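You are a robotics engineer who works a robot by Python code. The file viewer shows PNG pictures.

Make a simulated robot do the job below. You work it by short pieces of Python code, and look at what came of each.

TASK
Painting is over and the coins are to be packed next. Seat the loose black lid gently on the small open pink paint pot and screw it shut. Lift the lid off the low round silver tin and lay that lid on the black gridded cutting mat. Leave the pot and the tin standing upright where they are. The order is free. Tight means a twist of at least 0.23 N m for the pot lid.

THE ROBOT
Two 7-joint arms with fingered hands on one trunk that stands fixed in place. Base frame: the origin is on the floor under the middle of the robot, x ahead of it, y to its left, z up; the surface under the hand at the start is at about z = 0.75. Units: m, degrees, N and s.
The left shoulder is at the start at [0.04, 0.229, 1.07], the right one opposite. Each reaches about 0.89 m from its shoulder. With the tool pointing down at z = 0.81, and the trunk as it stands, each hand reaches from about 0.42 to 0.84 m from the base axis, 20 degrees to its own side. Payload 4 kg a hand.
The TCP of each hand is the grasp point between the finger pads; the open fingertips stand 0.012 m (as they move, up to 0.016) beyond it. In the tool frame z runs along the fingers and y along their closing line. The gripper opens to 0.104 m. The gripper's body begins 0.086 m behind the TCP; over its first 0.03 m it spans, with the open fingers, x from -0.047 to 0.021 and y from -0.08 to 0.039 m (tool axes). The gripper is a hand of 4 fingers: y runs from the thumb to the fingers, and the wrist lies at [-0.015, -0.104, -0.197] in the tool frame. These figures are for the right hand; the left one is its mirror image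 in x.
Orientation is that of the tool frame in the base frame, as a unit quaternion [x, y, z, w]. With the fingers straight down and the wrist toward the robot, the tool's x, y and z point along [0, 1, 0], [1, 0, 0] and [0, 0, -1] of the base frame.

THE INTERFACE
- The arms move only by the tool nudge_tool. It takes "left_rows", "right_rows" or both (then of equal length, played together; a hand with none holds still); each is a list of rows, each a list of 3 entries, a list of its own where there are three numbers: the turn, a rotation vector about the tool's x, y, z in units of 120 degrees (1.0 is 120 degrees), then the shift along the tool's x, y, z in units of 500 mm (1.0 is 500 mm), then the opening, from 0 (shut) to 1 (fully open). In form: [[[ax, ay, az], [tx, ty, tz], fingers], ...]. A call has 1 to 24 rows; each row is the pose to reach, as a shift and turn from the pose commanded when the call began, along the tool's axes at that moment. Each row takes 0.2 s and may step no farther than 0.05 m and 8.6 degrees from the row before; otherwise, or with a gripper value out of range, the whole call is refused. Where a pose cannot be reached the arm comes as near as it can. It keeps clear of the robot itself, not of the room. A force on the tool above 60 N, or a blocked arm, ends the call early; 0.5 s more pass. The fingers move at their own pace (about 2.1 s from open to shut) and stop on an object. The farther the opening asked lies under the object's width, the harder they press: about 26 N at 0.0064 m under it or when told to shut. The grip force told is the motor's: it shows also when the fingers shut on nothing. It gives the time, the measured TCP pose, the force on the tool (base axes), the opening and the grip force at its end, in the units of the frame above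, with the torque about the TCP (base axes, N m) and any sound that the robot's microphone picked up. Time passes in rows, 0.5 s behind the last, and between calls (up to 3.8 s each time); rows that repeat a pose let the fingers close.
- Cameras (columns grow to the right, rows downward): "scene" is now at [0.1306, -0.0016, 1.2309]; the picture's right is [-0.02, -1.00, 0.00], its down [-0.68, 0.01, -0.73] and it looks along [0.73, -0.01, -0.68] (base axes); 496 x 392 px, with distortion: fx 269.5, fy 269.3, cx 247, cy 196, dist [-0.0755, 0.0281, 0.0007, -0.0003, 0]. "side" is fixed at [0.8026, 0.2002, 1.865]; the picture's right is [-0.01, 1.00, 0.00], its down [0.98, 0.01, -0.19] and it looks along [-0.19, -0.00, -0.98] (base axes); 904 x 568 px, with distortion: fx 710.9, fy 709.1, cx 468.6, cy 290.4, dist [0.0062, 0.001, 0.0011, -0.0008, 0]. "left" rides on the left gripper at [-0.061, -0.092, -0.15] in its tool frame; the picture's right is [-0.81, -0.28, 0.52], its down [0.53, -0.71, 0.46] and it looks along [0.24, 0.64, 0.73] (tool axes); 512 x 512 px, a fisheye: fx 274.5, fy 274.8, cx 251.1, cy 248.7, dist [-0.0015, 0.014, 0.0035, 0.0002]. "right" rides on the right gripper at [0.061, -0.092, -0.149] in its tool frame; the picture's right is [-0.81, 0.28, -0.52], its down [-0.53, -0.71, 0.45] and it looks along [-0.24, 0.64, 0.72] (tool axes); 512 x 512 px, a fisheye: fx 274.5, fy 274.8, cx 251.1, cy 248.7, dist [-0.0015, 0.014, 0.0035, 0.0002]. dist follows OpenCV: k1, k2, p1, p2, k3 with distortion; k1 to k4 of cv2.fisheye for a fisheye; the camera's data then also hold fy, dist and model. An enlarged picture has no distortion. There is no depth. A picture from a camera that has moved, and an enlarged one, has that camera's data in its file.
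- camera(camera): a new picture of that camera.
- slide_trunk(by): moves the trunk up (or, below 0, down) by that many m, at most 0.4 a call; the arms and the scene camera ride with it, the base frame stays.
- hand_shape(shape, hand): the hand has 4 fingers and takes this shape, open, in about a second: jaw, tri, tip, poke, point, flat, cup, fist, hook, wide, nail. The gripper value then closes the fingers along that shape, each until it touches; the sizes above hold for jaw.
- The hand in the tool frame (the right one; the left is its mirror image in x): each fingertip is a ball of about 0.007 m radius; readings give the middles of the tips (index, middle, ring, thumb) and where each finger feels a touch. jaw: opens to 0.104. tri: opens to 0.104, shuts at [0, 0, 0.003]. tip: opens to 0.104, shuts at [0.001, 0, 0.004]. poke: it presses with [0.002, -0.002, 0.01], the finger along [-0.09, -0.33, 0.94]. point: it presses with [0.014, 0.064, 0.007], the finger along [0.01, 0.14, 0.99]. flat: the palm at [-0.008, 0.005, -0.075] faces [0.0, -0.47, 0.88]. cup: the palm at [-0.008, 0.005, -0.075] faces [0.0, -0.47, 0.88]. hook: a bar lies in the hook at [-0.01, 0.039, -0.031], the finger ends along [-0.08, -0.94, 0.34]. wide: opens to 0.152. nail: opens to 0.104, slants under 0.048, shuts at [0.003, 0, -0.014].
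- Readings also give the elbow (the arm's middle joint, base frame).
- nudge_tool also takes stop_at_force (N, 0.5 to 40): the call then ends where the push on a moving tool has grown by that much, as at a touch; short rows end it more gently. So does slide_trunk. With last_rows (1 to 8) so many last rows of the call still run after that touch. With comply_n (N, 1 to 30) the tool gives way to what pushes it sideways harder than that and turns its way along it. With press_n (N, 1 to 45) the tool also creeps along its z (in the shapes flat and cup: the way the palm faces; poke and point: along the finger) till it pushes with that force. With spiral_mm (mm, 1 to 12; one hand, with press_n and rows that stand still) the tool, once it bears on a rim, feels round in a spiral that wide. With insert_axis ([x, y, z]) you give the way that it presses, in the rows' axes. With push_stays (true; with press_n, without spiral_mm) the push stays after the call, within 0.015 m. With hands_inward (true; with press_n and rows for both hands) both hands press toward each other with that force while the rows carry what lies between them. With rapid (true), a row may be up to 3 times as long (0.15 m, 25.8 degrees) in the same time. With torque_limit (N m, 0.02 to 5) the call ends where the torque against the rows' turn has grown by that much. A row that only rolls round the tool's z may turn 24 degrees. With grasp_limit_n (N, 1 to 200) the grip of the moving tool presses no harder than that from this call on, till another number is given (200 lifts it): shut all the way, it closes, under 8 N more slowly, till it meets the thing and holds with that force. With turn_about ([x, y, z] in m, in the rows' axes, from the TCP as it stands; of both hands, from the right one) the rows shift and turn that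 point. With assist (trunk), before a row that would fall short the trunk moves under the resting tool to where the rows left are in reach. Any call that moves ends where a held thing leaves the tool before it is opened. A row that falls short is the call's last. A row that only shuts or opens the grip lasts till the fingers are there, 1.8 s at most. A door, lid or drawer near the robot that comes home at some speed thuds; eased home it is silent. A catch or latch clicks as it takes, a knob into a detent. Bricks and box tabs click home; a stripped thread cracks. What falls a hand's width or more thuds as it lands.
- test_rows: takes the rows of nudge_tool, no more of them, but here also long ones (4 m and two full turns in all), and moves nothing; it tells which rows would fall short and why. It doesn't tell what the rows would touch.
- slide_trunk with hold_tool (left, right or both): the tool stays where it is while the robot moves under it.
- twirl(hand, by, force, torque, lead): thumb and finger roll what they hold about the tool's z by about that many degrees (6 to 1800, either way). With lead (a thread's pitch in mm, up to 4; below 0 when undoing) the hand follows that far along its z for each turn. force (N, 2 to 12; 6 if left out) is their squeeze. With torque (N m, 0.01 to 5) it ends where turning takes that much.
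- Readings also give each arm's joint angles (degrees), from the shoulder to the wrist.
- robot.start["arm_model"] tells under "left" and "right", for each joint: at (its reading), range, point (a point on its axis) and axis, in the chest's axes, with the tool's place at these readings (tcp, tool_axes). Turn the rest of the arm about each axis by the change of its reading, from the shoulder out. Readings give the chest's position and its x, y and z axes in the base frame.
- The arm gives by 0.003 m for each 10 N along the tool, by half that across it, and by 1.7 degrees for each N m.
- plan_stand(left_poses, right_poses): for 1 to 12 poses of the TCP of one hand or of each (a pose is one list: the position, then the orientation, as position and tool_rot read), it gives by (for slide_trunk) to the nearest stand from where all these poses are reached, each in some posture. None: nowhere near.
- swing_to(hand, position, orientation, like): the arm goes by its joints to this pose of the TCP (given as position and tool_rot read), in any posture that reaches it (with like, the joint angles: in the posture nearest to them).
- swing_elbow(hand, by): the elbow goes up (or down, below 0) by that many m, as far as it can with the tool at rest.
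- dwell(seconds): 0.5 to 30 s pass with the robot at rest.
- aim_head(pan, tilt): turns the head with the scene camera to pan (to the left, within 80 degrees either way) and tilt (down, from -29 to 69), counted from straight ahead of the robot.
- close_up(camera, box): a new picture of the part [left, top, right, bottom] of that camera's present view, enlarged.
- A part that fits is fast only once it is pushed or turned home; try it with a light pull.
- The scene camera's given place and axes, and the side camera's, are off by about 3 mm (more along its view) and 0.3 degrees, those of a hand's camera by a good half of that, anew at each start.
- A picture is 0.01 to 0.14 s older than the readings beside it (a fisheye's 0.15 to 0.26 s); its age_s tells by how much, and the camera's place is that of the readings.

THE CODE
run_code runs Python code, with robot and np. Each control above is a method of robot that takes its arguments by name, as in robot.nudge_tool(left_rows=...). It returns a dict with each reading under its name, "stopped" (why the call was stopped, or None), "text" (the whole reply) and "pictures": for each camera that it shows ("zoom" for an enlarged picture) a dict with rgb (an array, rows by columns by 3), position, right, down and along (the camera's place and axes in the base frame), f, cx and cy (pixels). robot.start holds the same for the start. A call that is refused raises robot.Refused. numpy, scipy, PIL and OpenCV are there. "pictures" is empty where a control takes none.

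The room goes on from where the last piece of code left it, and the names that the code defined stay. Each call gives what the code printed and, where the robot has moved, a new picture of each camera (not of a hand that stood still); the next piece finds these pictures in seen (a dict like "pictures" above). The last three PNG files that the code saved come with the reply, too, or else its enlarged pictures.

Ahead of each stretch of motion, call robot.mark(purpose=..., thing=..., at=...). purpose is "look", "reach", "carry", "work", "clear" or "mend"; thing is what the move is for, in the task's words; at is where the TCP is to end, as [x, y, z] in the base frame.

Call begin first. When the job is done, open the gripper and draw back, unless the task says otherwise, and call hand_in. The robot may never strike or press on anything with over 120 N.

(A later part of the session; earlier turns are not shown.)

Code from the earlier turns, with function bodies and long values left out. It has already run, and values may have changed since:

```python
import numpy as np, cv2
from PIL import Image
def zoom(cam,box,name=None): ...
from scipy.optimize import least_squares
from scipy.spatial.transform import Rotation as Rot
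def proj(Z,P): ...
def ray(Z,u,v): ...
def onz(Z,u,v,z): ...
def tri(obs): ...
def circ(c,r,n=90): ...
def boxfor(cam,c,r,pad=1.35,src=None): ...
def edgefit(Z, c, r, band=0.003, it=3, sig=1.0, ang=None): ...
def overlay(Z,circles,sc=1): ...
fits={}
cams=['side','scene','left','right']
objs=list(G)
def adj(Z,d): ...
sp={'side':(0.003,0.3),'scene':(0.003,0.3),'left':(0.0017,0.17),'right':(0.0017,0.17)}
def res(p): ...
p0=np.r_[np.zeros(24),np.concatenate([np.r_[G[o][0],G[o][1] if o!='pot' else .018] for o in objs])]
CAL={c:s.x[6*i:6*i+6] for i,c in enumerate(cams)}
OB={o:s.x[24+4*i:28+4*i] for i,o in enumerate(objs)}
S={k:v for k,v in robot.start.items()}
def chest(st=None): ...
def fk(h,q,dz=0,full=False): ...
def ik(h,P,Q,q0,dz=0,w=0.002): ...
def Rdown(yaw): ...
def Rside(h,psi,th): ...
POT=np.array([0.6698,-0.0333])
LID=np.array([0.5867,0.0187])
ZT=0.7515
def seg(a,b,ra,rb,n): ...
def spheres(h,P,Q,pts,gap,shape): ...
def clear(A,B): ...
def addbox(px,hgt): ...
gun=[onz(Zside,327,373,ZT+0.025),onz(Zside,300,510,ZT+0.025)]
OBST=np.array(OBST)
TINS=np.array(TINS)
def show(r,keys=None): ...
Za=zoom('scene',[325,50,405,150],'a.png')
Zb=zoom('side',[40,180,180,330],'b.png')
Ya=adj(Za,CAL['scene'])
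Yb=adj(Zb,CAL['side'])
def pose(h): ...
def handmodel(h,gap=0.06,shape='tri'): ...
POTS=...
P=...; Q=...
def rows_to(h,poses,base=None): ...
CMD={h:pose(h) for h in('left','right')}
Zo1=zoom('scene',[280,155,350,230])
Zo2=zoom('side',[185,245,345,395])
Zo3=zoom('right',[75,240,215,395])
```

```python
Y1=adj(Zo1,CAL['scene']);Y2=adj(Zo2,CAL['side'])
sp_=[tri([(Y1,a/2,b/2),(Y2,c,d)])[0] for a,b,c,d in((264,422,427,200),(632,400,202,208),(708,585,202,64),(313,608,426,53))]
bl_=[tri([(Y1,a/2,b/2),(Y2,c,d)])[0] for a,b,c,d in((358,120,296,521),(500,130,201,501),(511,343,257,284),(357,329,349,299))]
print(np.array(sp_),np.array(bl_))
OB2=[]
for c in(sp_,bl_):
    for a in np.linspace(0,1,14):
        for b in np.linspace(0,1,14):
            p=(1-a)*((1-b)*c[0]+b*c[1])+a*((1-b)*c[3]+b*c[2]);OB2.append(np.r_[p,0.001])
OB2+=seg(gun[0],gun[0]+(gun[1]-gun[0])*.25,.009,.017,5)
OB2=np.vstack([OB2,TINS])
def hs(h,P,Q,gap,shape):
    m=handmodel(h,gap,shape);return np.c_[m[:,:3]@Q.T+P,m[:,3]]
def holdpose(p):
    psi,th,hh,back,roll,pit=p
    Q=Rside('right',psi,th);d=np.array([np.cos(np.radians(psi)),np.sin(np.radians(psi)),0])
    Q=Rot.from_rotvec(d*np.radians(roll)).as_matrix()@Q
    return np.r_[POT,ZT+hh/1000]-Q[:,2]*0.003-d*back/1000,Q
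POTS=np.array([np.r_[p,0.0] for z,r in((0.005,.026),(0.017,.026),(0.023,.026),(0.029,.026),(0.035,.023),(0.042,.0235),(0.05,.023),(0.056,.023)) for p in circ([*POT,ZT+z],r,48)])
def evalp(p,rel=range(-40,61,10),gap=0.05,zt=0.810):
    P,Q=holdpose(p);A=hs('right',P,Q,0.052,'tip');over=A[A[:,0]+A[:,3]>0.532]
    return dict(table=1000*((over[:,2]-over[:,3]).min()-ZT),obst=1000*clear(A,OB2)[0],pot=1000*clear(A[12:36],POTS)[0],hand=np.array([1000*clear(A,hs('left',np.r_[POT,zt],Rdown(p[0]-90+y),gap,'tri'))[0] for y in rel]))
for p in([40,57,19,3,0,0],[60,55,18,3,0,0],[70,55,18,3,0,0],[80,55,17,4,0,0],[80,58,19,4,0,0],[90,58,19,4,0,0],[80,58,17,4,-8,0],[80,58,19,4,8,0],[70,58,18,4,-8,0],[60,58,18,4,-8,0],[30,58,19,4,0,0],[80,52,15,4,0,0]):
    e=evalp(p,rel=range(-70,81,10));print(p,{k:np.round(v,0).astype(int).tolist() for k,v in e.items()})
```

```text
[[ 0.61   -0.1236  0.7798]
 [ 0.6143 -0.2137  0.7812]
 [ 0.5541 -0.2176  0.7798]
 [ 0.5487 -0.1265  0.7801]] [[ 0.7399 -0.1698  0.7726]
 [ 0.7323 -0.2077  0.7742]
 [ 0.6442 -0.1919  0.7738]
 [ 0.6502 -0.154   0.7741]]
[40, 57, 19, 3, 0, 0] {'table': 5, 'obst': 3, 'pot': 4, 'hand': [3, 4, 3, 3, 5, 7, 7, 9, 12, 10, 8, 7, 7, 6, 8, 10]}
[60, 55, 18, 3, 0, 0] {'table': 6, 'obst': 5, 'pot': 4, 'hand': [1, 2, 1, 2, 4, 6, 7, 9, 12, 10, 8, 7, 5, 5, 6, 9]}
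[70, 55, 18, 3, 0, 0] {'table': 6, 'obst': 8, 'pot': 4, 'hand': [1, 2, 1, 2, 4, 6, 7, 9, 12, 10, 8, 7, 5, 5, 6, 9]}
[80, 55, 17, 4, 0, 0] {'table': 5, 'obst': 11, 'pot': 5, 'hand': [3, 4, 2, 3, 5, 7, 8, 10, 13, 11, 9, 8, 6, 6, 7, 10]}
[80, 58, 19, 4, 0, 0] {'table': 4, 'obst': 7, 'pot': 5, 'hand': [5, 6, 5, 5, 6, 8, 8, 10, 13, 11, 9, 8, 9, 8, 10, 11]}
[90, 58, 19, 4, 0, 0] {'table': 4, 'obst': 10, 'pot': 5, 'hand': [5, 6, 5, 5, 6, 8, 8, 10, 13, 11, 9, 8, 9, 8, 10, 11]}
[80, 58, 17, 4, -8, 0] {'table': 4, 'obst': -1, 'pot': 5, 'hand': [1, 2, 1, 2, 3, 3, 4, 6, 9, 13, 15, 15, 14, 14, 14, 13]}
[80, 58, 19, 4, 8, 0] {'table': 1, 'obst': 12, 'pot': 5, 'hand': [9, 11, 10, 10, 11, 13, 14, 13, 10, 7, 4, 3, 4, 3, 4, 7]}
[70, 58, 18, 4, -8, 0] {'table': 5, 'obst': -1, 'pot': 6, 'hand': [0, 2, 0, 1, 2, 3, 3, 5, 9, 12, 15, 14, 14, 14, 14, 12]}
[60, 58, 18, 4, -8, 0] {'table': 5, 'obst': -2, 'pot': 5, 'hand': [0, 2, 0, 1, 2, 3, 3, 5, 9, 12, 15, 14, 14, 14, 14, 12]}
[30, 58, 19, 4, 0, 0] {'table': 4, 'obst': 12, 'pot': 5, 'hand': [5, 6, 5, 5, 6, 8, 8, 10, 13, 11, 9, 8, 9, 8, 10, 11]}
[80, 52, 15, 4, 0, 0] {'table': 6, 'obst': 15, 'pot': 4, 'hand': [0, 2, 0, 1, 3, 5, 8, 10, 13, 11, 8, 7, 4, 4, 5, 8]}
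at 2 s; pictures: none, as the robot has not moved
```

```python
from scipy.spatial.transform import Slerp
from math import comb
def ease(t): return 0.5-0.5*np.cos(np.pi*t)
def curve(h,ctrl,Q1,g1,n,g0=None,start=None,rot=(0,1),gr=(0,0.8)):
    P0,Q0=start or CMD[h];pts=[np.array(P0)]+[np.array(c) for c in ctrl];k=len(pts)-1
    sl=Slerp([0,1],Rot.from_matrix([Q0,Q1]));out=[];g0=GRIP[h] if g0 is None else g0
    for i in range(1,n+1):
        t=i/n;s=ease(t);P=sum(comb(k,j)*s**j*(1-s)**(k-j)*p for j,p in enumerate(pts))
        out.append((P,sl(ease(np.clip((t-rot[0])/(rot[1]-rot[0]),0,1))).as_matrix(),g0+(g1-g0)*np.clip((t-gr[0])/(gr[1]-gr[0]),0,1)))
    return out
GRIP={'left':1.0,'right':1.0}
def brief(r,hands=('left','right')):
    print('t',r['clock'],'stopped',r['stopped'])
    for h in hands:
        P,Q=pose(h);print(h,P,'err',np.round((P-CMD[h][0])*1000,1),'rot err',np.round(np.degrees(Rot.from_matrix(Q@CMD[h][1].T).as_rotvec()),2),'F',r.get(h+'_ft_force'),'M',r.get(h+'_moment'),'gap',r.get(h+'_finger_gap'),r.get(h+'_finger_force'),'\n  q',r.get(h+'_joint angles'),'tips',r.get(h+'_fingertips'))
    extra={k:v for k,v in r.items() if k not in robot.start}
    if extra: print(extra)
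def go(left=None,right=None,quiet=False,**kw):
    a={}
    if left: a['left_rows']=rows_to('left',left)
    if right: a['right_rows']=rows_to('right',right)
    r=robot.nudge_tool(**a,**kw);S.update({k:v for k,v in r.items() if k!='pictures'})
    for h,p in(('left',left),('right',right)):
        if p:
            CMD[h]=(np.array(p[-1][0]),p[-1][1]) if not r['stopped'] else pose(h);GRIP[h]=p[-1][2]
    if not quiet: brief(r,[h for h,p in(('left',left),('right',right)) if p])
    return r
def test(left=None,right=None):
    a={}
    if left: a['left_rows']=rows_to('left',left)
    if right: a['right_rows']=rows_to('right',right)
    t=robot.test_rows(**a)['text'];print(t.split('\nleft fingertips')[0].split('\nright fingertips')[0]);return t.startswith('every row')
CMD={h:pose(h) for h in('left','right')}
HP=[80,57,18.5,4,0,0];Ph,Qh=holdpose(HP)
YAW0=35
Lp=curve('left',[[0.588,0.06,0.93],[*LID,0.86],[*LID,0.795]],Rdown(YAW0),0.6,16)
Ppre=Ph-0.06*Qh[:,2]+[0,0,0.02]
Rp=curve('right',[[0.63,-0.19,0.93],Ppre],Qh,0.76,16)
print(Ppre)
ql=np.array(S['left_joint angles']);qr=np.array(S['right_joint angles'])
for (P1,Q1,g1),(P2,Q2,g2) in list(zip(Lp,Rp))[3::3]:
    ql,_=ik('left',P1,Q1,ql,w=.02);qr,_=ik('right',P2,Q2,qr,w=.02)
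    A=spheres('left',*fk('left',ql,full=True),g1*.104,'tri');B=spheres('right',*fk('right',qr,full=True),g2*.104,'tip')
    print(round(clear(A,B)[0],3),round(clear(A,np.vstack([OB2,POTS]))[0],3),round(clear(B,np.vstack([OB2,POTS]))[0],3))
if test(Lp,Rp):
    robot.mark(purpose='reach',thing='loose black lid',at=[*map(float,LID),0.764])
    r=go(Lp,Rp);print(r['text'])
```

```text
[ 0.6599 -0.0893  0.8243]
0.207 0.157 0.176
0.136 0.114 0.14
0.084 0.065 0.093
0.053 0.037 0.056
0.042 0.03 0.038
every row is in reach
t 6.0 stopped None
left [0.5844 0.0181 0.796 ] err [-2.3 -0.6  1. ] rot err [-0.    0.   -0.18] F [1.0, 0.4, 0.1] M [0.0, -0.03, -0.04] gap 0.0622 0.1 
  q [70.5, 11.1, -76.6, 89.4, 33.0, -108.4, 100.3] tips [[-0.0074, 0.0382, 0.0037], [0.0088, 0.0375, 0.0039], [0.0242, -0.0066, -0.0542], [0.0005, -0.0387, 0.0025]]
right [ 0.6586 -0.0889  0.8253] err [-1.3  0.4  1. ] rot err [0.07 0.11 0.09] F [0.1, -0.1, 0.4] M [0.03, 0.01, -0.02] gap 0.0794 0.1 
  q [32.0, 21.0, -20.3, 94.1, 48.4, -53.8, 51.6] tips [[0.0003, 0.0469, 0.0042], [-0.0091, -0.0036, -0.0478], [-0.0244, -0.0064, -0.0547], [0.0001, -0.0483, 0.0024]]
{"left joints allow a turn about the tool's z of": [180.0, -80.0], "right joints allow a turn about the tool's z of": [130.0, -100.0]}
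clock: 6.0
left_position: [0.5844, 0.0181, 0.796]
left_tool_rot: [0.463, 0.886, 0.0, 0.0]
left_ft_force: [1.0, 0.4, 0.1]
left_moment: [0.0, -0.03, -0.04]
left_finger_gap: 0.0622
left_finger_force: 0.1
left_shape: tri
left_fingertips: [[-0.0074, 0.0382, 0.0037], [0.0088, 0.0375, 0.0039], [0.0242, -0.0066, -0.0542], [0.0005, -0.0387, 0.0025]]
left_joint angles: [70.5, 11.1, -76.6, 89.4, 33.0, -108.4, 100.3]
left_elbow: [0.3649, 0.2645, 0.9625]
right_position: [0.6586, -0.0889, 0.8253]
right_tool_rot: [0.673, 0.565, 0.365, -0.308]
right_ft_force: [0.1, -0.1, 0.4]
right_moment: [0.03, 0.01, -0.02]
right_finger_gap: 0.0794
right_finger_force: 0.1
right_shape: tip
right_fingertips: [[0.0003, 0.0469, 0.0042], [-0.0091, -0.0036, -0.0478], [-0.0244, -0.0064, -0.0547], [0.0001, -0.0483, 0.0024]]
right_joint angles: [32.0, 21.0, -20.3, 94.1, 48.4, -53.8, 51.6]
right_elbow: [0.2358, -0.3426, 0.811]
left joints allow a turn about the tool's z of: [180.0, -80.0]
right joints allow a turn about the tool's z of: [130.0, -100.0]
trunk travel left (down, up): [-0.275, 0.232]
chest position: [0.0143, 0.0002, 1.0703]
chest axes: [[0.9999, -0.0001, -0.0136], [0.0001, 1.0, 0.0], [0.0136, 0.0, 0.9999]]
head pan, tilt: [-1.1, 41.9]
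at 6 s; pictures: scene, right, left, side
```

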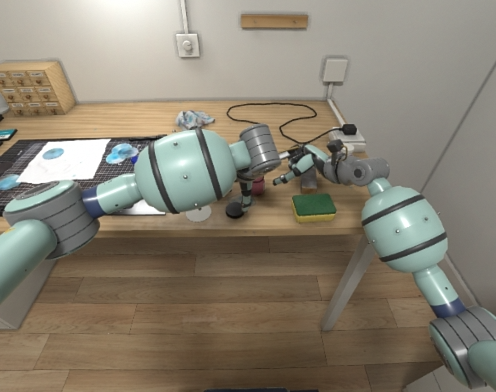

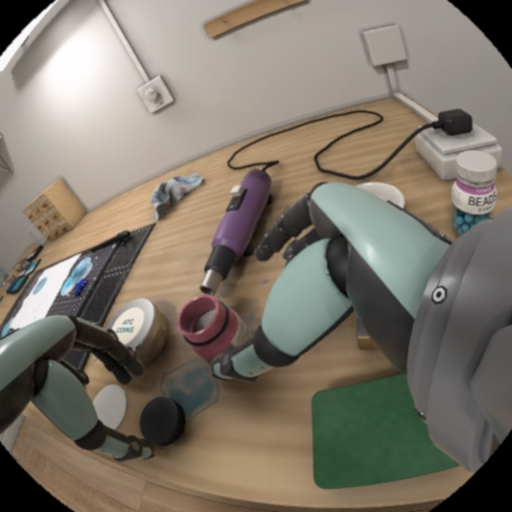

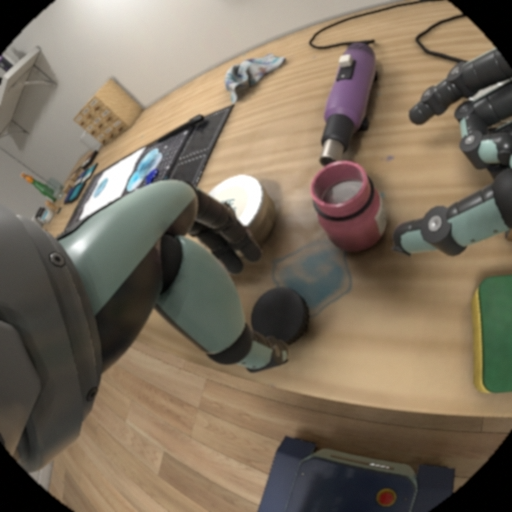

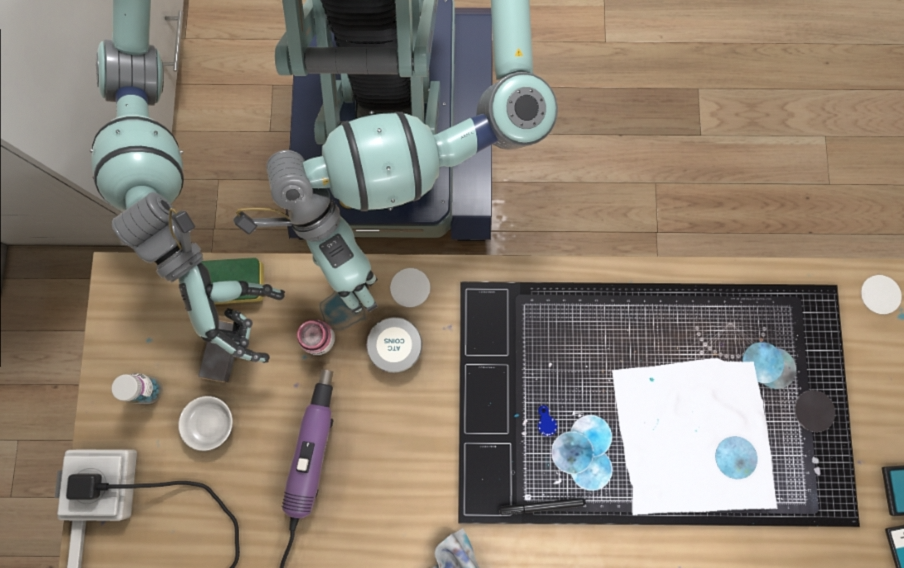

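```python
S1=dict(S);seen1=dict(seen)
Ll=zoom('left',[225,265,335,375]);Lp_=zoom('left',[295,150,405,260]);Rl=zoom('right',[105,370,205,470]);Rp_=zoom('right',[165,280,265,380])
rows=[];fits2={}
ims=[]
for o,cam,Z,r0 in(('lid','left',Ll,0.0229),('pot','left',Lp_,0.0181),('lid','right',Rl,0.0229),('pot','right',Rp_,0.0181)):
    cs=[(OB[o][:3],r0)]+([([*LID,ZT],0.023)] if o=='lid' else [(OB[o][:3],0.021),([*POT,ZT],0.026),([*POT,OB['pot'][2]-0.0125],0.0235)])
    I=dict(Z);I['rgb']=(255*(Z['rgb']/255.)**0.6).astype(np.uint8)
    ims.append(overlay(I,cs,1))
Image.fromarray(np.vstack([np.hstack(ims[:2]),np.hstack(ims[2:])])).save('a.png')
Zh=zoom('side',[170,270,300,380],'b.png')
```

```text
at 6 s; pictures: a.png, b.png
```

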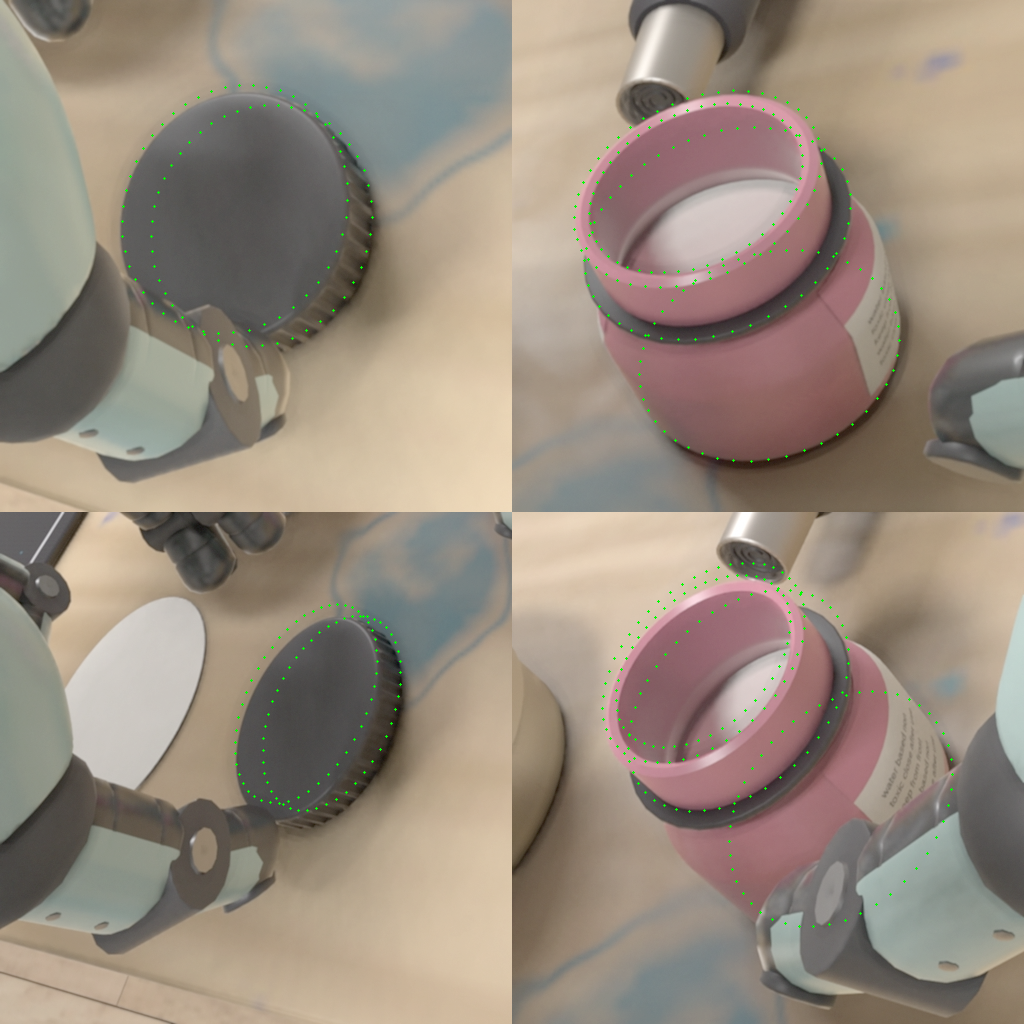

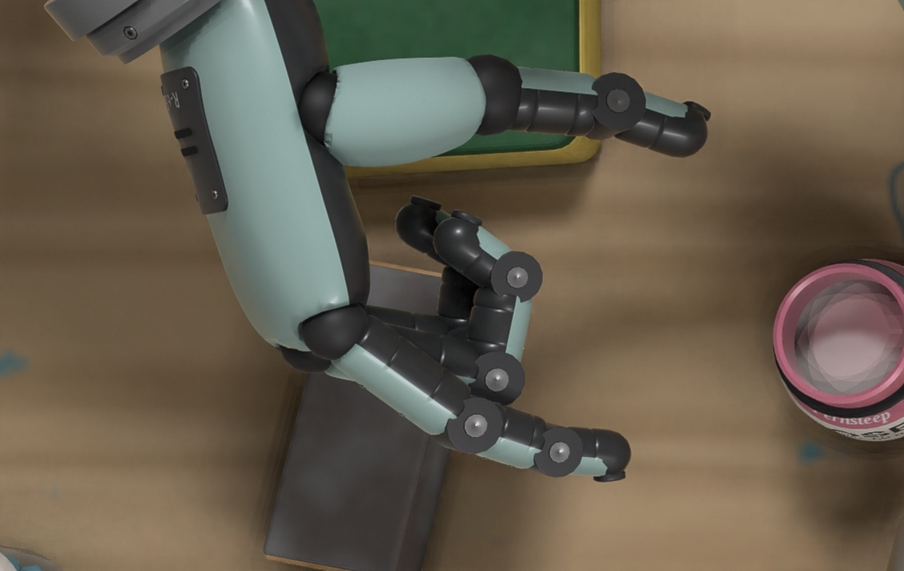

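```python
def gam(Z,g=0.6):
    I=dict(Z);I['rgb']=(255*(Z['rgb']/255.)**g).astype(np.uint8);return I
new=[]
spec=[('lid','left',Ll,(234,212),0.0227,np.r_[-100:180:4]),('pot','left',Lp_,(699-512,189),0.0181,np.r_[0:360:4]),('lid','right',Rl,(309,716-512),0.0227,np.r_[-150:150:4]),('pot','right',Rp_,(704-512,678-512),0.0181,np.r_[0:360:4])]
ims=[]
for o,cam,Z,uv,r0,ang in spec:
    c0=onz(Z,*uv,OB[o][2]-0.0015)
    cc,rr,e=edgefit(gam(Z),c0,r0,band=0.0012,ang=ang,sig=1.2);print(o,cam,cc,rr,e);new.append((o,cam,Z,cc,rr));ims.append(overlay(gam(Z),[(cc,rr)]))
Image.fromarray(np.vstack([np.hstack(ims[:2]),np.hstack(ims[2:])])).save('a.png')
def adjc(Z,d):  # offsets in the camera's own axes
    B=np.c_[Z['right'],Z['down'],Z['along']];return adj(Z,np.r_[B@d[:3],B@d[3:]])
OBS=[(o,c,Z,cc,rr) for (o,c),(Z,cc,rr) in fits.items() if (o,c)!=('pot','left')]+new
def res(p):
    out=[]
    D={c:p[6*i:6*i+6] for i,c in enumerate(cams)};O={o:p[24+4*i:28+4*i] for i,o in enumerate(objs)}
    for c in cams: out+=list(D[c][:3]/sp[c][0])+list(D[c][3:]/np.radians(sp[c][1]))
    for o,c,Z,cc,rr in OBS:
        Y=adjc(Z,D[c]);uv=proj(Z,circ(cc,rr,6));s=0.0006 if o in('pot','lid') else 0.0004
        for u,v in uv:
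            P=onz(Y,u,v,O[o][2]);out.append((np.hypot(*(P[:2]-O[o][:2]))-O[o][3])/s)
    return np.array(out)
s=least_squares(res,p0,x_scale=0.001);sd=np.sqrt(np.diag(np.linalg.inv(s.jac.T@s.jac)))
CC={c:s.x[6*i:6*i+6] for i,c in enumerate(cams)}
for c in cams: print(c,CC[c][:3],np.degrees(CC[c][3:]))
OB={o:s.x[24+4*i:28+4*i] for i,o in enumerate(objs)}
for i,o in enumerate(objs): print(o,OB[o],sd[24+4*i:28+4*i])
print(s.cost)
# curled finger joints of the right hand, from the side picture
P,Q=pose('right');Y=adjc(Zh,CC['side'])
def onplane(Y,u,v,P,Q,x):
    d=ray(Y,u,v);n=Q[:,0];t=((P+n*x-Y['position'])@n)/(d@n);return Q.T@(Y['position']+t*d-P)
for n,u,v,x in(('itip',607,452,0),('iDIP',560,451,.009),('iPIP',476,425,.012),('ttip',683,132,0),('tIP',618,100,.009),('mtip',458,240,-.009),('mDIP',517,276,-.001),('mPIP',497,379,-.003)): print(n,onplane(Y,u,v,P,Q,x))
```

```text
lid left [0.5855 0.0197 0.7614] 0.022953401405649755 0.00011282403131515975
pot left [ 0.6706 -0.0327  0.8048] 0.01823671816220291 4.186813292372284e-05
lid right [0.5837 0.018  0.7614] 0.02280779444604085 0.00013131264649850552
pot right [ 0.6673 -0.0333  0.8048] 0.01790255501355633 5.701413077127335e-05
side [ 0.0008 -0.0001  0.0034] [-0.1097  0.1779 -0.0741]
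scene [-0.0013  0.0026 -0.0018] [-0.2329  0.0256 -0.0042]
left [-0.0012 -0.0003  0.0012] [-0.1259  0.0773 -0.037 ]
right [-0.0019 -0.0014  0.0019] [-0.0086 -0.2438 -0.2416]
disc [0.586  0.11   0.752  0.0315] [0.0009 0.0008 0.001  0.0001]
label [0.6806 0.09   0.7818 0.0269] [0.0008 0.0008 0.0009 0.0001]
lid [0.5856 0.0203 0.7622 0.0229] [0.0008 0.0008 0.0009 0.0001]
pot [ 0.6687 -0.0317  0.8065  0.0178] [0.0008 0.0007 0.0009 0.0001]
12.282033518198292
itip [-0.      0.0466  0.0046]
iDIP [ 0.009   0.0493 -0.011 ]
iPIP [ 0.012   0.0471 -0.0359]
ttip [ 0.     -0.0468  0.0048]
tIP [ 0.009  -0.0498 -0.018 ]
mtip [-0.009  -0.0028 -0.0474]
mDIP [-0.001   0.0039 -0.0312]
mPIP [-0.003   0.0329 -0.0294]
at 6 s; pictures: a.png
```

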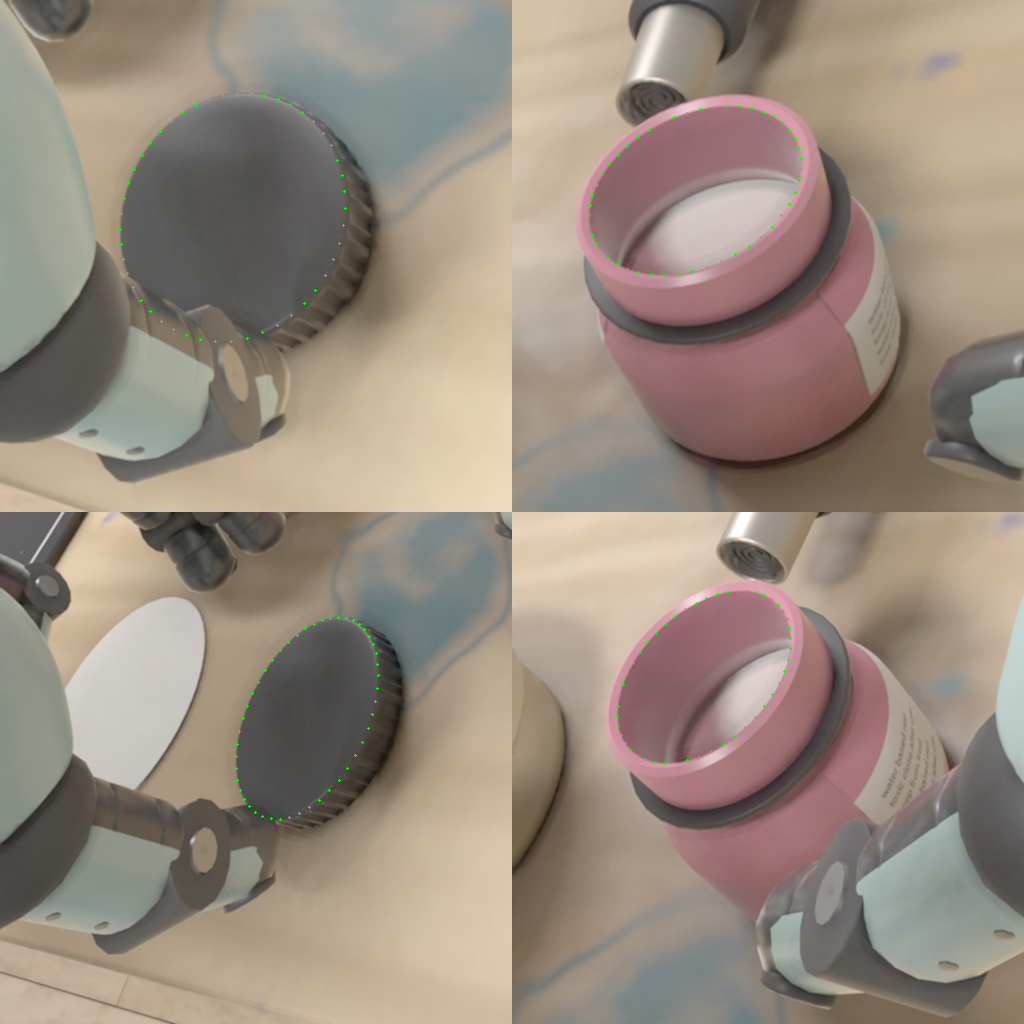

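```python
POT=OB['pot'][:2].copy();LID=OB['lid'][:2].copy();TIN=OB['label'][:2].copy();ZT=0.7505
def rebase(h): CMD[h]=(pose(h)[0],CMD[h][1])
rebase('left')
Q=Rdown(YAW0);P0=CMD['left'][0]
Lp=[(np.r_[P0[:2]+(LID-P0[:2])*min(1,(i+1)/3),z],Q,0.6) for i,z in enumerate((0.792,0.787,0.782,0.777,0.772,0.768,0.7655,0.764,0.763))]
robot.mark(purpose='reach',thing='loose black lid',at=[*map(float,LID),0.763])
r=go(Lp,stop_at_force=3)
La=zoom('left',[215,250,335,390]);Ra=zoom('right',[100,360,220,480]);Sa=zoom('scene',[210,180,262,226])
Image.fromarray(np.hstack([gam(La)['rgb'],gam(Ra)['rgb']])).save('a.png');Image.fromarray(gam(Sa)['rgb']).resize((992,776),Image.BICUBIC).save('b.png')
```

```text
t 8.3 stopped None
left [0.588  0.0215 0.7621] err [ 2.4  1.2 -0.9] rot err [ 0.15  0.05 -0.18] F [0.5, 0.8, 0.6] M [-0.03, -0.01, 0.0] gap 0.0622 0.1 
  q [67.6, 11.3, -78.0, 87.6, 30.5, -105.1, 100.7] tips [[-0.0074, 0.0382, 0.0037], [0.0088, 0.0375, 0.0039], [0.0242, -0.0066, -0.0542], [0.0005, -0.0387, 0.0025]]
{"left joints allow a turn about the tool's z of": [170.0, -80.0]}
at 8 s; pictures: scene, left, side, a.png, b.png
```

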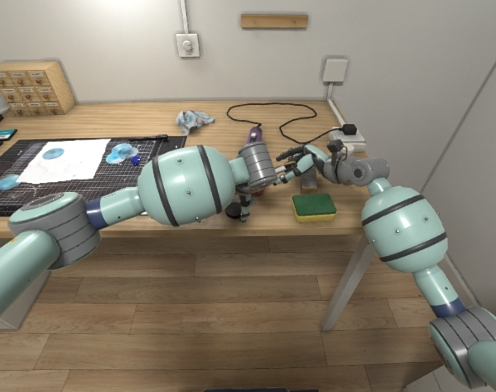

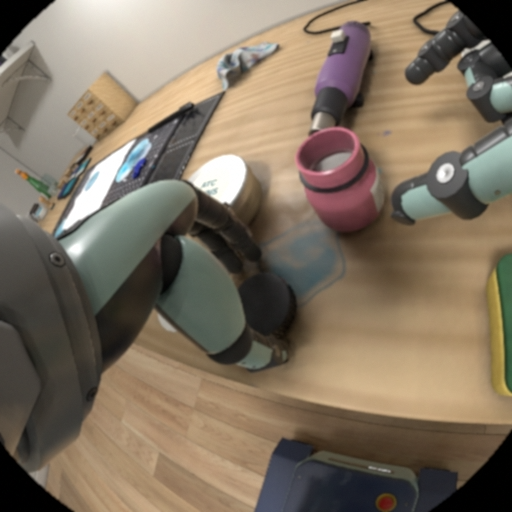

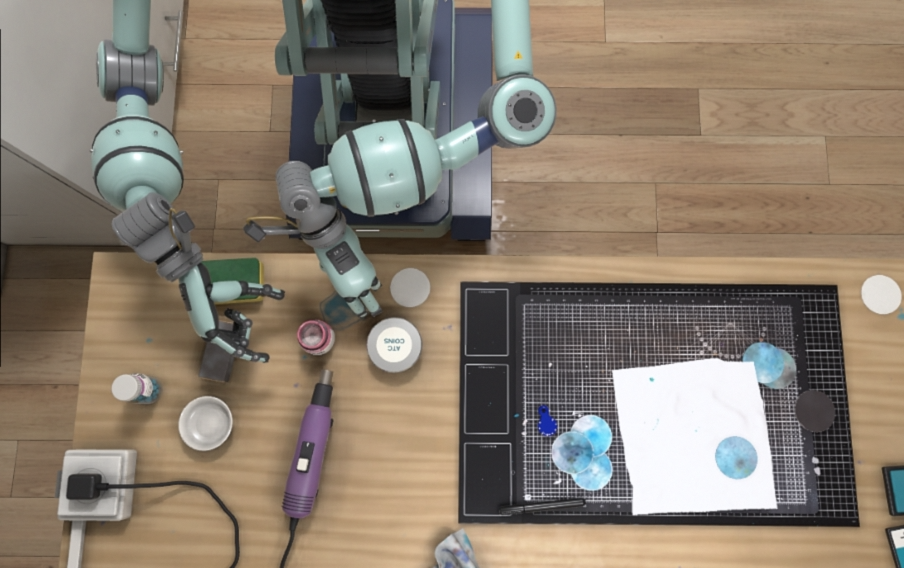

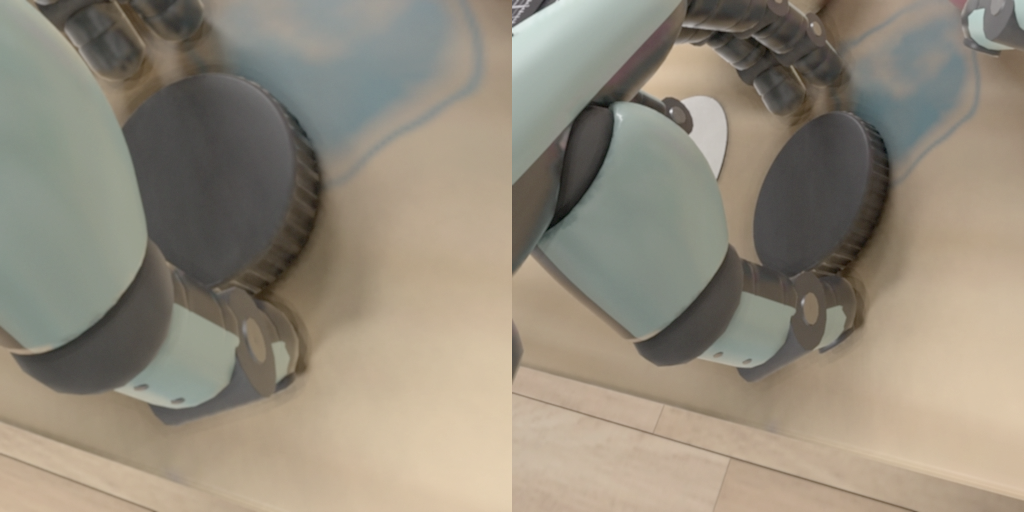

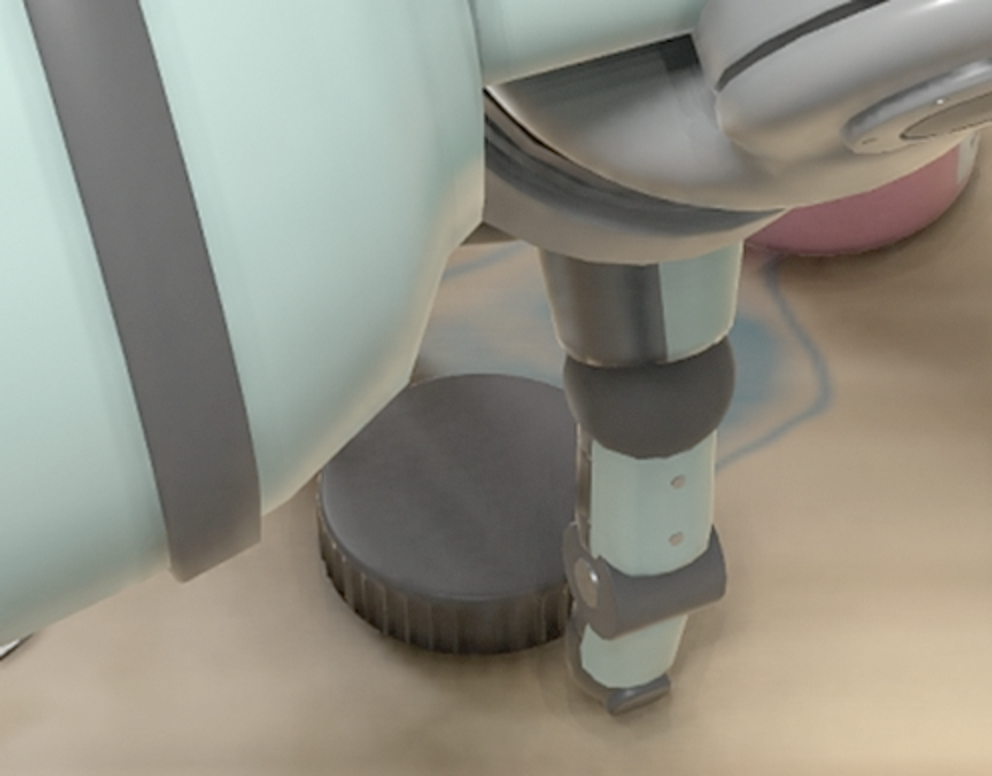

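```python
CMD['left']=(np.array([0.5879,0.0212,0.762]),Rdown(YAW0))
Pg=np.r_[LID,0.7622]
r=go([(Pg,Q,0.53),(Pg,Q,0.3),(Pg,Q,0.3)],grasp_limit_n=18)
print(r['text'])
La=zoom('left',[215,250,335,390]);Ra=zoom('right',[100,360,220,480]);Sa=zoom('scene',[210,180,262,226])
Image.fromarray(np.hstack([gam(La)['rgb'],gam(Ra)['rgb']])).save('a.png')
Lb=zoom('left',[370,20,512,240],'b.png');Sb=zoom('scene',[268,135,345,200]);Image.fromarray(gam(Sb)['rgb']).resize((992,776),Image.BICUBIC).save('c.png')
```

```text
t 10.2 stopped None
left [0.5856 0.0203 0.7636] err [-0.  -0.   1.4] rot err [ 0.15  0.05 -0.18] F [0.4, 0.2, 0.7] M [0.02, 0.03, -0.03] gap 0.0383 18.0 
  q [67.5, 11.3, -78.0, 88.1, 30.5, -105.6, 100.9] tips [[-0.009, 0.0262, 0.0041], [0.009, 0.0258, 0.0029], [0.0248, -0.007, -0.0636], [0.0002, -0.0275, 0.0028]]
{'left_mean force': [-0.3, -0.02, 0.08], 'left_touch': [[-0.0077, 0.0226, 0.0018], [0.0068, 0.0219, 0.0026], None, [-0.0013, -0.0221, 0.0034]], 'right_mean force': [0.07, -0.11, -0.15], "left joints allow a turn about the tool's z of": [170.0, -80.0]}
clock: 10.2
left_position: [0.5856, 0.0203, 0.7636]
left_tool_rot: [0.463, 0.886, 0.001, -0.001]
left_ft_force: [0.4, 0.2, 0.7]
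left_mean force: [-0.3, -0.02, 0.08]
left_moment: [0.02, 0.03, -0.03]
left_finger_gap: 0.0383
left_finger_force: 18.0
left_shape: tri
left_fingertips: [[-0.009, 0.0262, 0.0041], [0.009, 0.0258, 0.0029], [0.0248, -0.007, -0.0636], [0.0002, -0.0275, 0.0028]]
left_touch: [[-0.0077, 0.0226, 0.0018], [0.0068, 0.0219, 0.0026], -, [-0.0013, -0.0221, 0.0034]]
left_joint angles: [67.5, 11.3, -78.0, 88.1, 30.5, -105.6, 100.9]
left_elbow: [0.3582, 0.2677, 0.9453]
right_position: [0.6587, -0.0889, 0.8252]
right_tool_rot: [0.673, 0.565, 0.365, -0.308]
right_ft_force: [0.2, 0.2, 0.2]
right_mean force: [0.07, -0.11, -0.15]
right_moment: [-0.01, -0.01, -0.01]
right_finger_gap: 0.0794
right_finger_force: 0.1
right_shape: tip
right_fingertips: [[0.0003, 0.0469, 0.0042], [-0.0091, -0.0036, -0.0478], [-0.0244, -0.0064, -0.0547], [0.0001, -0.0483, 0.0024]]
right_joint angles: [32.0, 21.0, -20.3, 94.1, 48.5, -53.8, 51.6]
right_elbow: [0.2358, -0.3426, 0.811]
left joints allow a turn about the tool's z of: [170.0, -80.0]
trunk travel left (down, up): [-0.275, 0.232]
chest position: [0.0144, 0.0002, 1.0703]
chest axes: [[0.9999, 0.0, -0.0137], [0.0, 1.0, 0.0], [0.0137, 0.0, 0.9999]]
head pan, tilt: [-1.1, 41.9]
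at 10 s; pictures: scene, left, side, a.png, b.png, c.png
```

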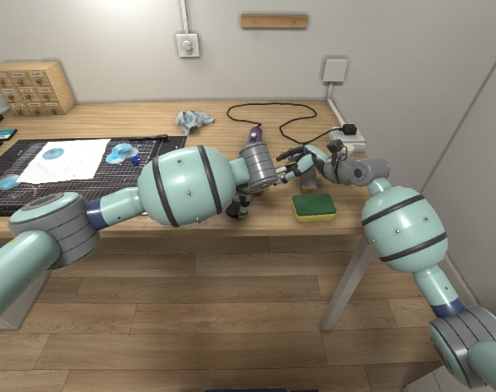

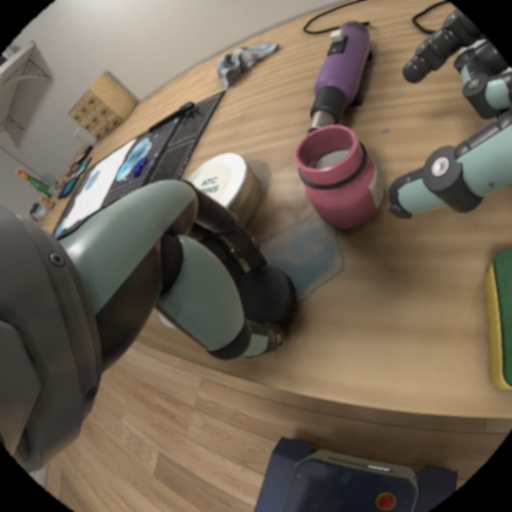

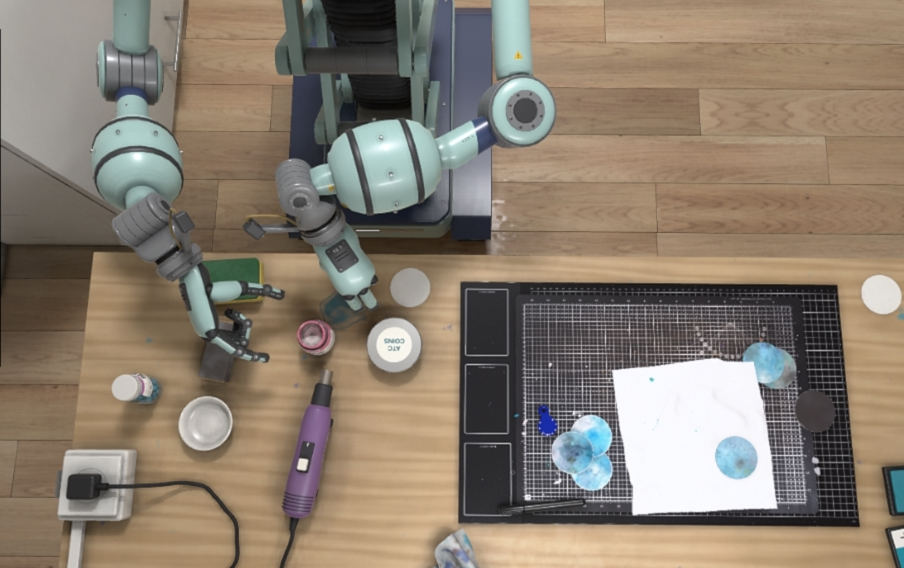

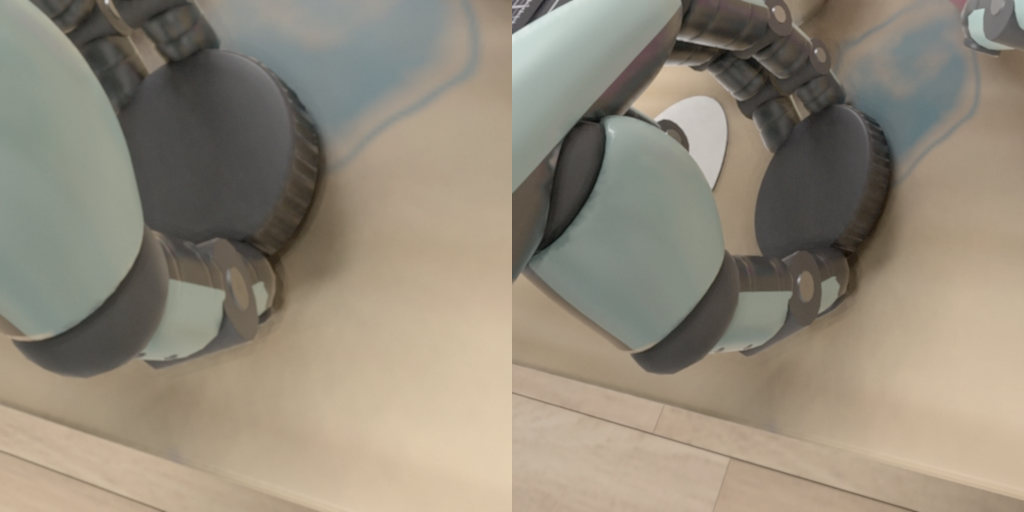

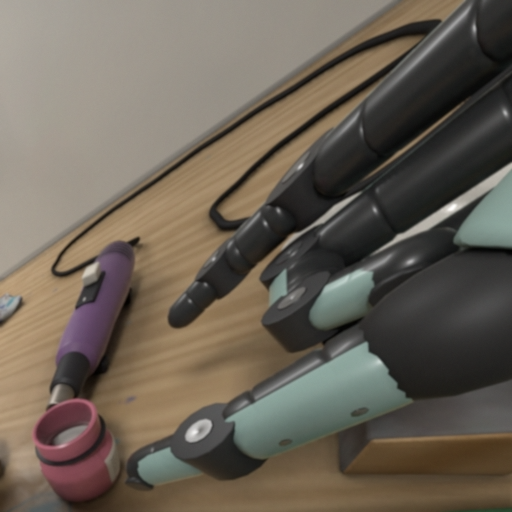

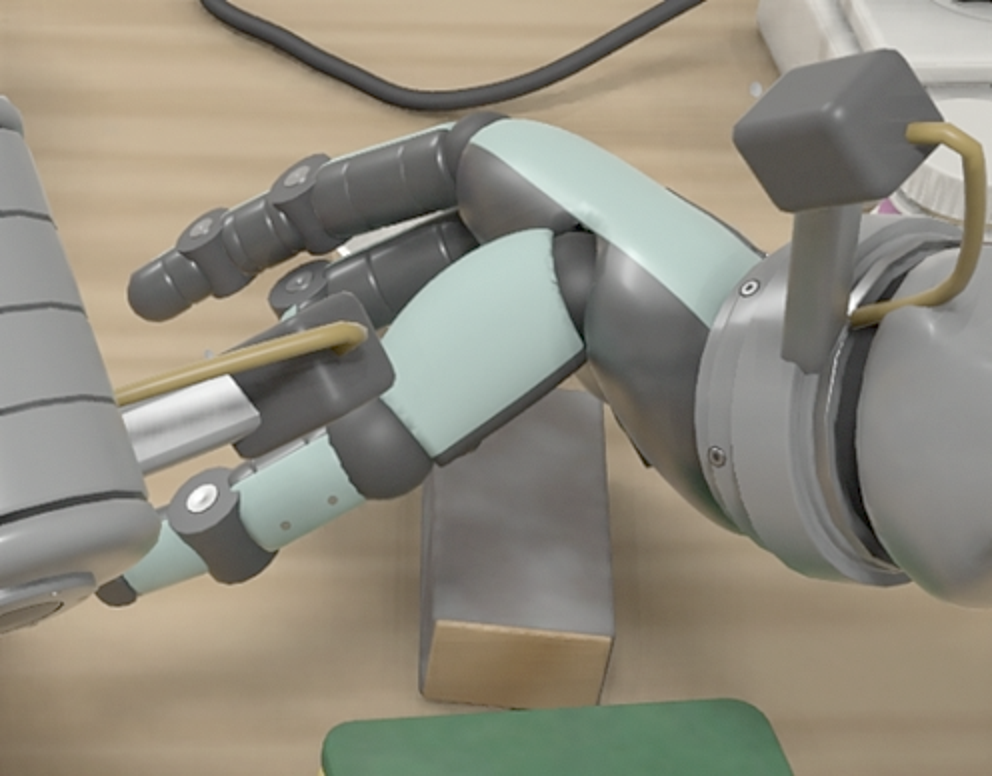

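```python
def handmodel(h,gap=0.06,shape='tri'):
    s=[];g=gap/2+0.007;k=(0.059-g)/0.027
    act={'tip':[0.001],'tri':[0.009,-0.009],'jaw':[0.006,-0.011,-0.028]}[shape]
    for i,xm in enumerate((0.011,-0.012,-0.035)):
        M=np.array([xm,0.024,-0.075])
        if i<len(act):
            x=act[i];A=[xm*.55+x*.45,0.047-0.002*k,-0.037];B=[xm*.25+x*.75,0.055-0.014*k,-0.012];C=[x,g,0.004]
        else:
            x=(0,-0.009,-0.025)[i];dz=(0,0,-0.004)[i];A=[xm*.6+x*.4,0.032,-0.030+dz];B=[xm*.2+x*.8,0.004,-0.031+dz];C=[x,-0.004,-0.048+dz]
        s+=seg(M,A,.0105,.009,5)+seg(A,B,.009,.0085,4)+seg(B,C,.0085,.007,3)
    A=[0.004,-0.046+0.003*k,-0.05];B=[0.001,-0.055+0.013*k,-0.018]
    s+=seg([0.007,-0.028,-0.085],[0.005,-0.038,-0.065],.017,.016,3)+seg(A,B,.012,.009,5)+seg(B,[0,-g,0.003],.009,.007,3)
    for x in(0.006,-0.013,-0.032): s+=seg([x,0.02,-0.083],[x,-0.04,-0.115],.015,.018,5)
    s+=seg([-0.015,-0.055,-0.133],[-0.015,-0.104,-0.197],.037,.046,4)
    s+=seg([0.02,-0.07,-0.14],[0.064,-0.099,-0.157],.008,.018,3)
    s=np.array(s)
    if h=='left': s[:,0]*=-1
    return s
POTS=np.array([np.r_[p,0.0] for z,r in((0.005,.026),(0.017,.026),(0.023,.026),(0.029,.026),(0.035,.023),(0.042,.0235),(0.05,.023),(0.056,.023)) for p in circ([*POT,ZT+z],r,48)])
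HP=[80,57,20.5,4,0,0];Ph,Qh=holdpose(HP)
print({k:np.round(v,0) for k,v in evalp(HP,rel=range(-70,51,10),gap=0.046,zt=0.809).items()},Ph)
Lp=curve('left',[[*LID,0.83],[0.62,0.0,0.85],[*POT,0.845],[*POT,0.832]],Q,0.3,14)
Rp=[(*CMD['right'],0.76)]*2+curve('right',[Ph+[-0.002,-0.012,0.02],Ph+[0,0,0.008]],Qh,0.7,12)
for (P1,Q1,g1),(P2,Q2,g2) in list(zip(Lp,Rp))[1::2]:
    A=hs('left',P1,Q1,0.04,'tri');B=hs('right',P2,Q2,g2*.104,'tip');lid=np.c_[circ(P1+[0,0,-0.012],0.023,24),np.zeros(24)]
    print(np.round(P1,3),round(clear(A,B)[0],3),round(clear(np.vstack([A,lid]),np.vstack([OB2,POTS]))[0],3),round(clear(B,OB2)[0],3),round(clear(B,POTS)[0],3))
if test(Lp,Rp):
    robot.mark(purpose='carry',thing='loose black lid',at=[*map(float,POT),0.81])
    r=go(Lp,Rp);print(r.get('left_touch'),r.get('right_touch'))
    La=zoom('left',[200,220,380,420]);Ra=zoom('right',[130,230,320,440])
    Image.fromarray(gam(La)['rgb']).resize((1024,1024),Image.BICUBIC).save('a.png');Image.fromarray(gam(Ra)['rgb']).resize((1024,1024),Image.BICUBIC).save('b.png')
```

```text
{'table': np.float64(6.0), 'obst': np.float64(9.0), 'pot': np.float64(4.0), 'hand': array([ 3.,  4.,  4.,  3.,  5.,  7.,  8.,  9., 12., 12., 11., 10.,  8.])} [ 0.6676 -0.0381  0.7726]
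[0.586 0.02  0.775] 0.048 0.028 0.038 0.044
[0.592 0.016 0.804] 0.033 0.038 0.036 0.039
[0.611 0.005 0.83 ] 0.026 0.025 0.032 0.028
[ 0.638 -0.012  0.841] 0.03 0.022 0.027 0.02
[ 0.66  -0.026  0.84 ] 0.025 0.021 0.023 0.014
[ 0.668 -0.031  0.834] 0.02 0.016 0.018 0.008
[ 0.669 -0.032  0.832] 0.018 0.013 0.017 0.006
every row is in reach
t 13.4 stopped None
left [ 0.6681 -0.0304  0.833 ] err [-0.6  1.3  1. ] rot err [ 0.1  -0.31 -0.18] F [0.2, 0.6, 0.5] M [-0.01, 0.03, 0.0] gap 0.0381 17.8 
  q [82.9, -2.4, -83.4, 59.6, 42.4, -95.3, 93.9] tips [[-0.009, 0.0262, 0.0041], [0.009, 0.0258, 0.0029], [0.0243, -0.0036, -0.0651], [-0.0008, -0.0269, 0.0033]]
right [ 0.6667 -0.0358  0.7839] err [-0.9  2.3  3.3] rot err [0.07 0.11 0.09] F [0.6, -0.2, 0.7] M [-0.04, 0.04, -0.02] gap 0.0761 0.1 
  q [31.5, 14.4, -23.8, 87.9, 42.5, -48.4, 51.0] tips [[0.0004, 0.044, 0.0037], [-0.0089, -0.0038, -0.0474], [-0.0244, -0.0064, -0.0547], [0.0002, -0.0445, 0.0039]]
{'left_touch': [[-0.0089, 0.0233, 0.0023], [0.007, 0.0225, 0.0026], None, [-0.0029, -0.0226, 0.0029]], "left joints allow a turn about the tool's z of": [120.0, -20.0], "right joints allow a turn about the tool's z of": [60.0, -20.0]}
[[-0.0089, 0.0233, 0.0023], [0.007, 0.0225, 0.0026], None, [-0.0029, -0.0226, 0.0029]] None
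at 13 s; pictures: scene, right, left, side, a.png, b.png
```

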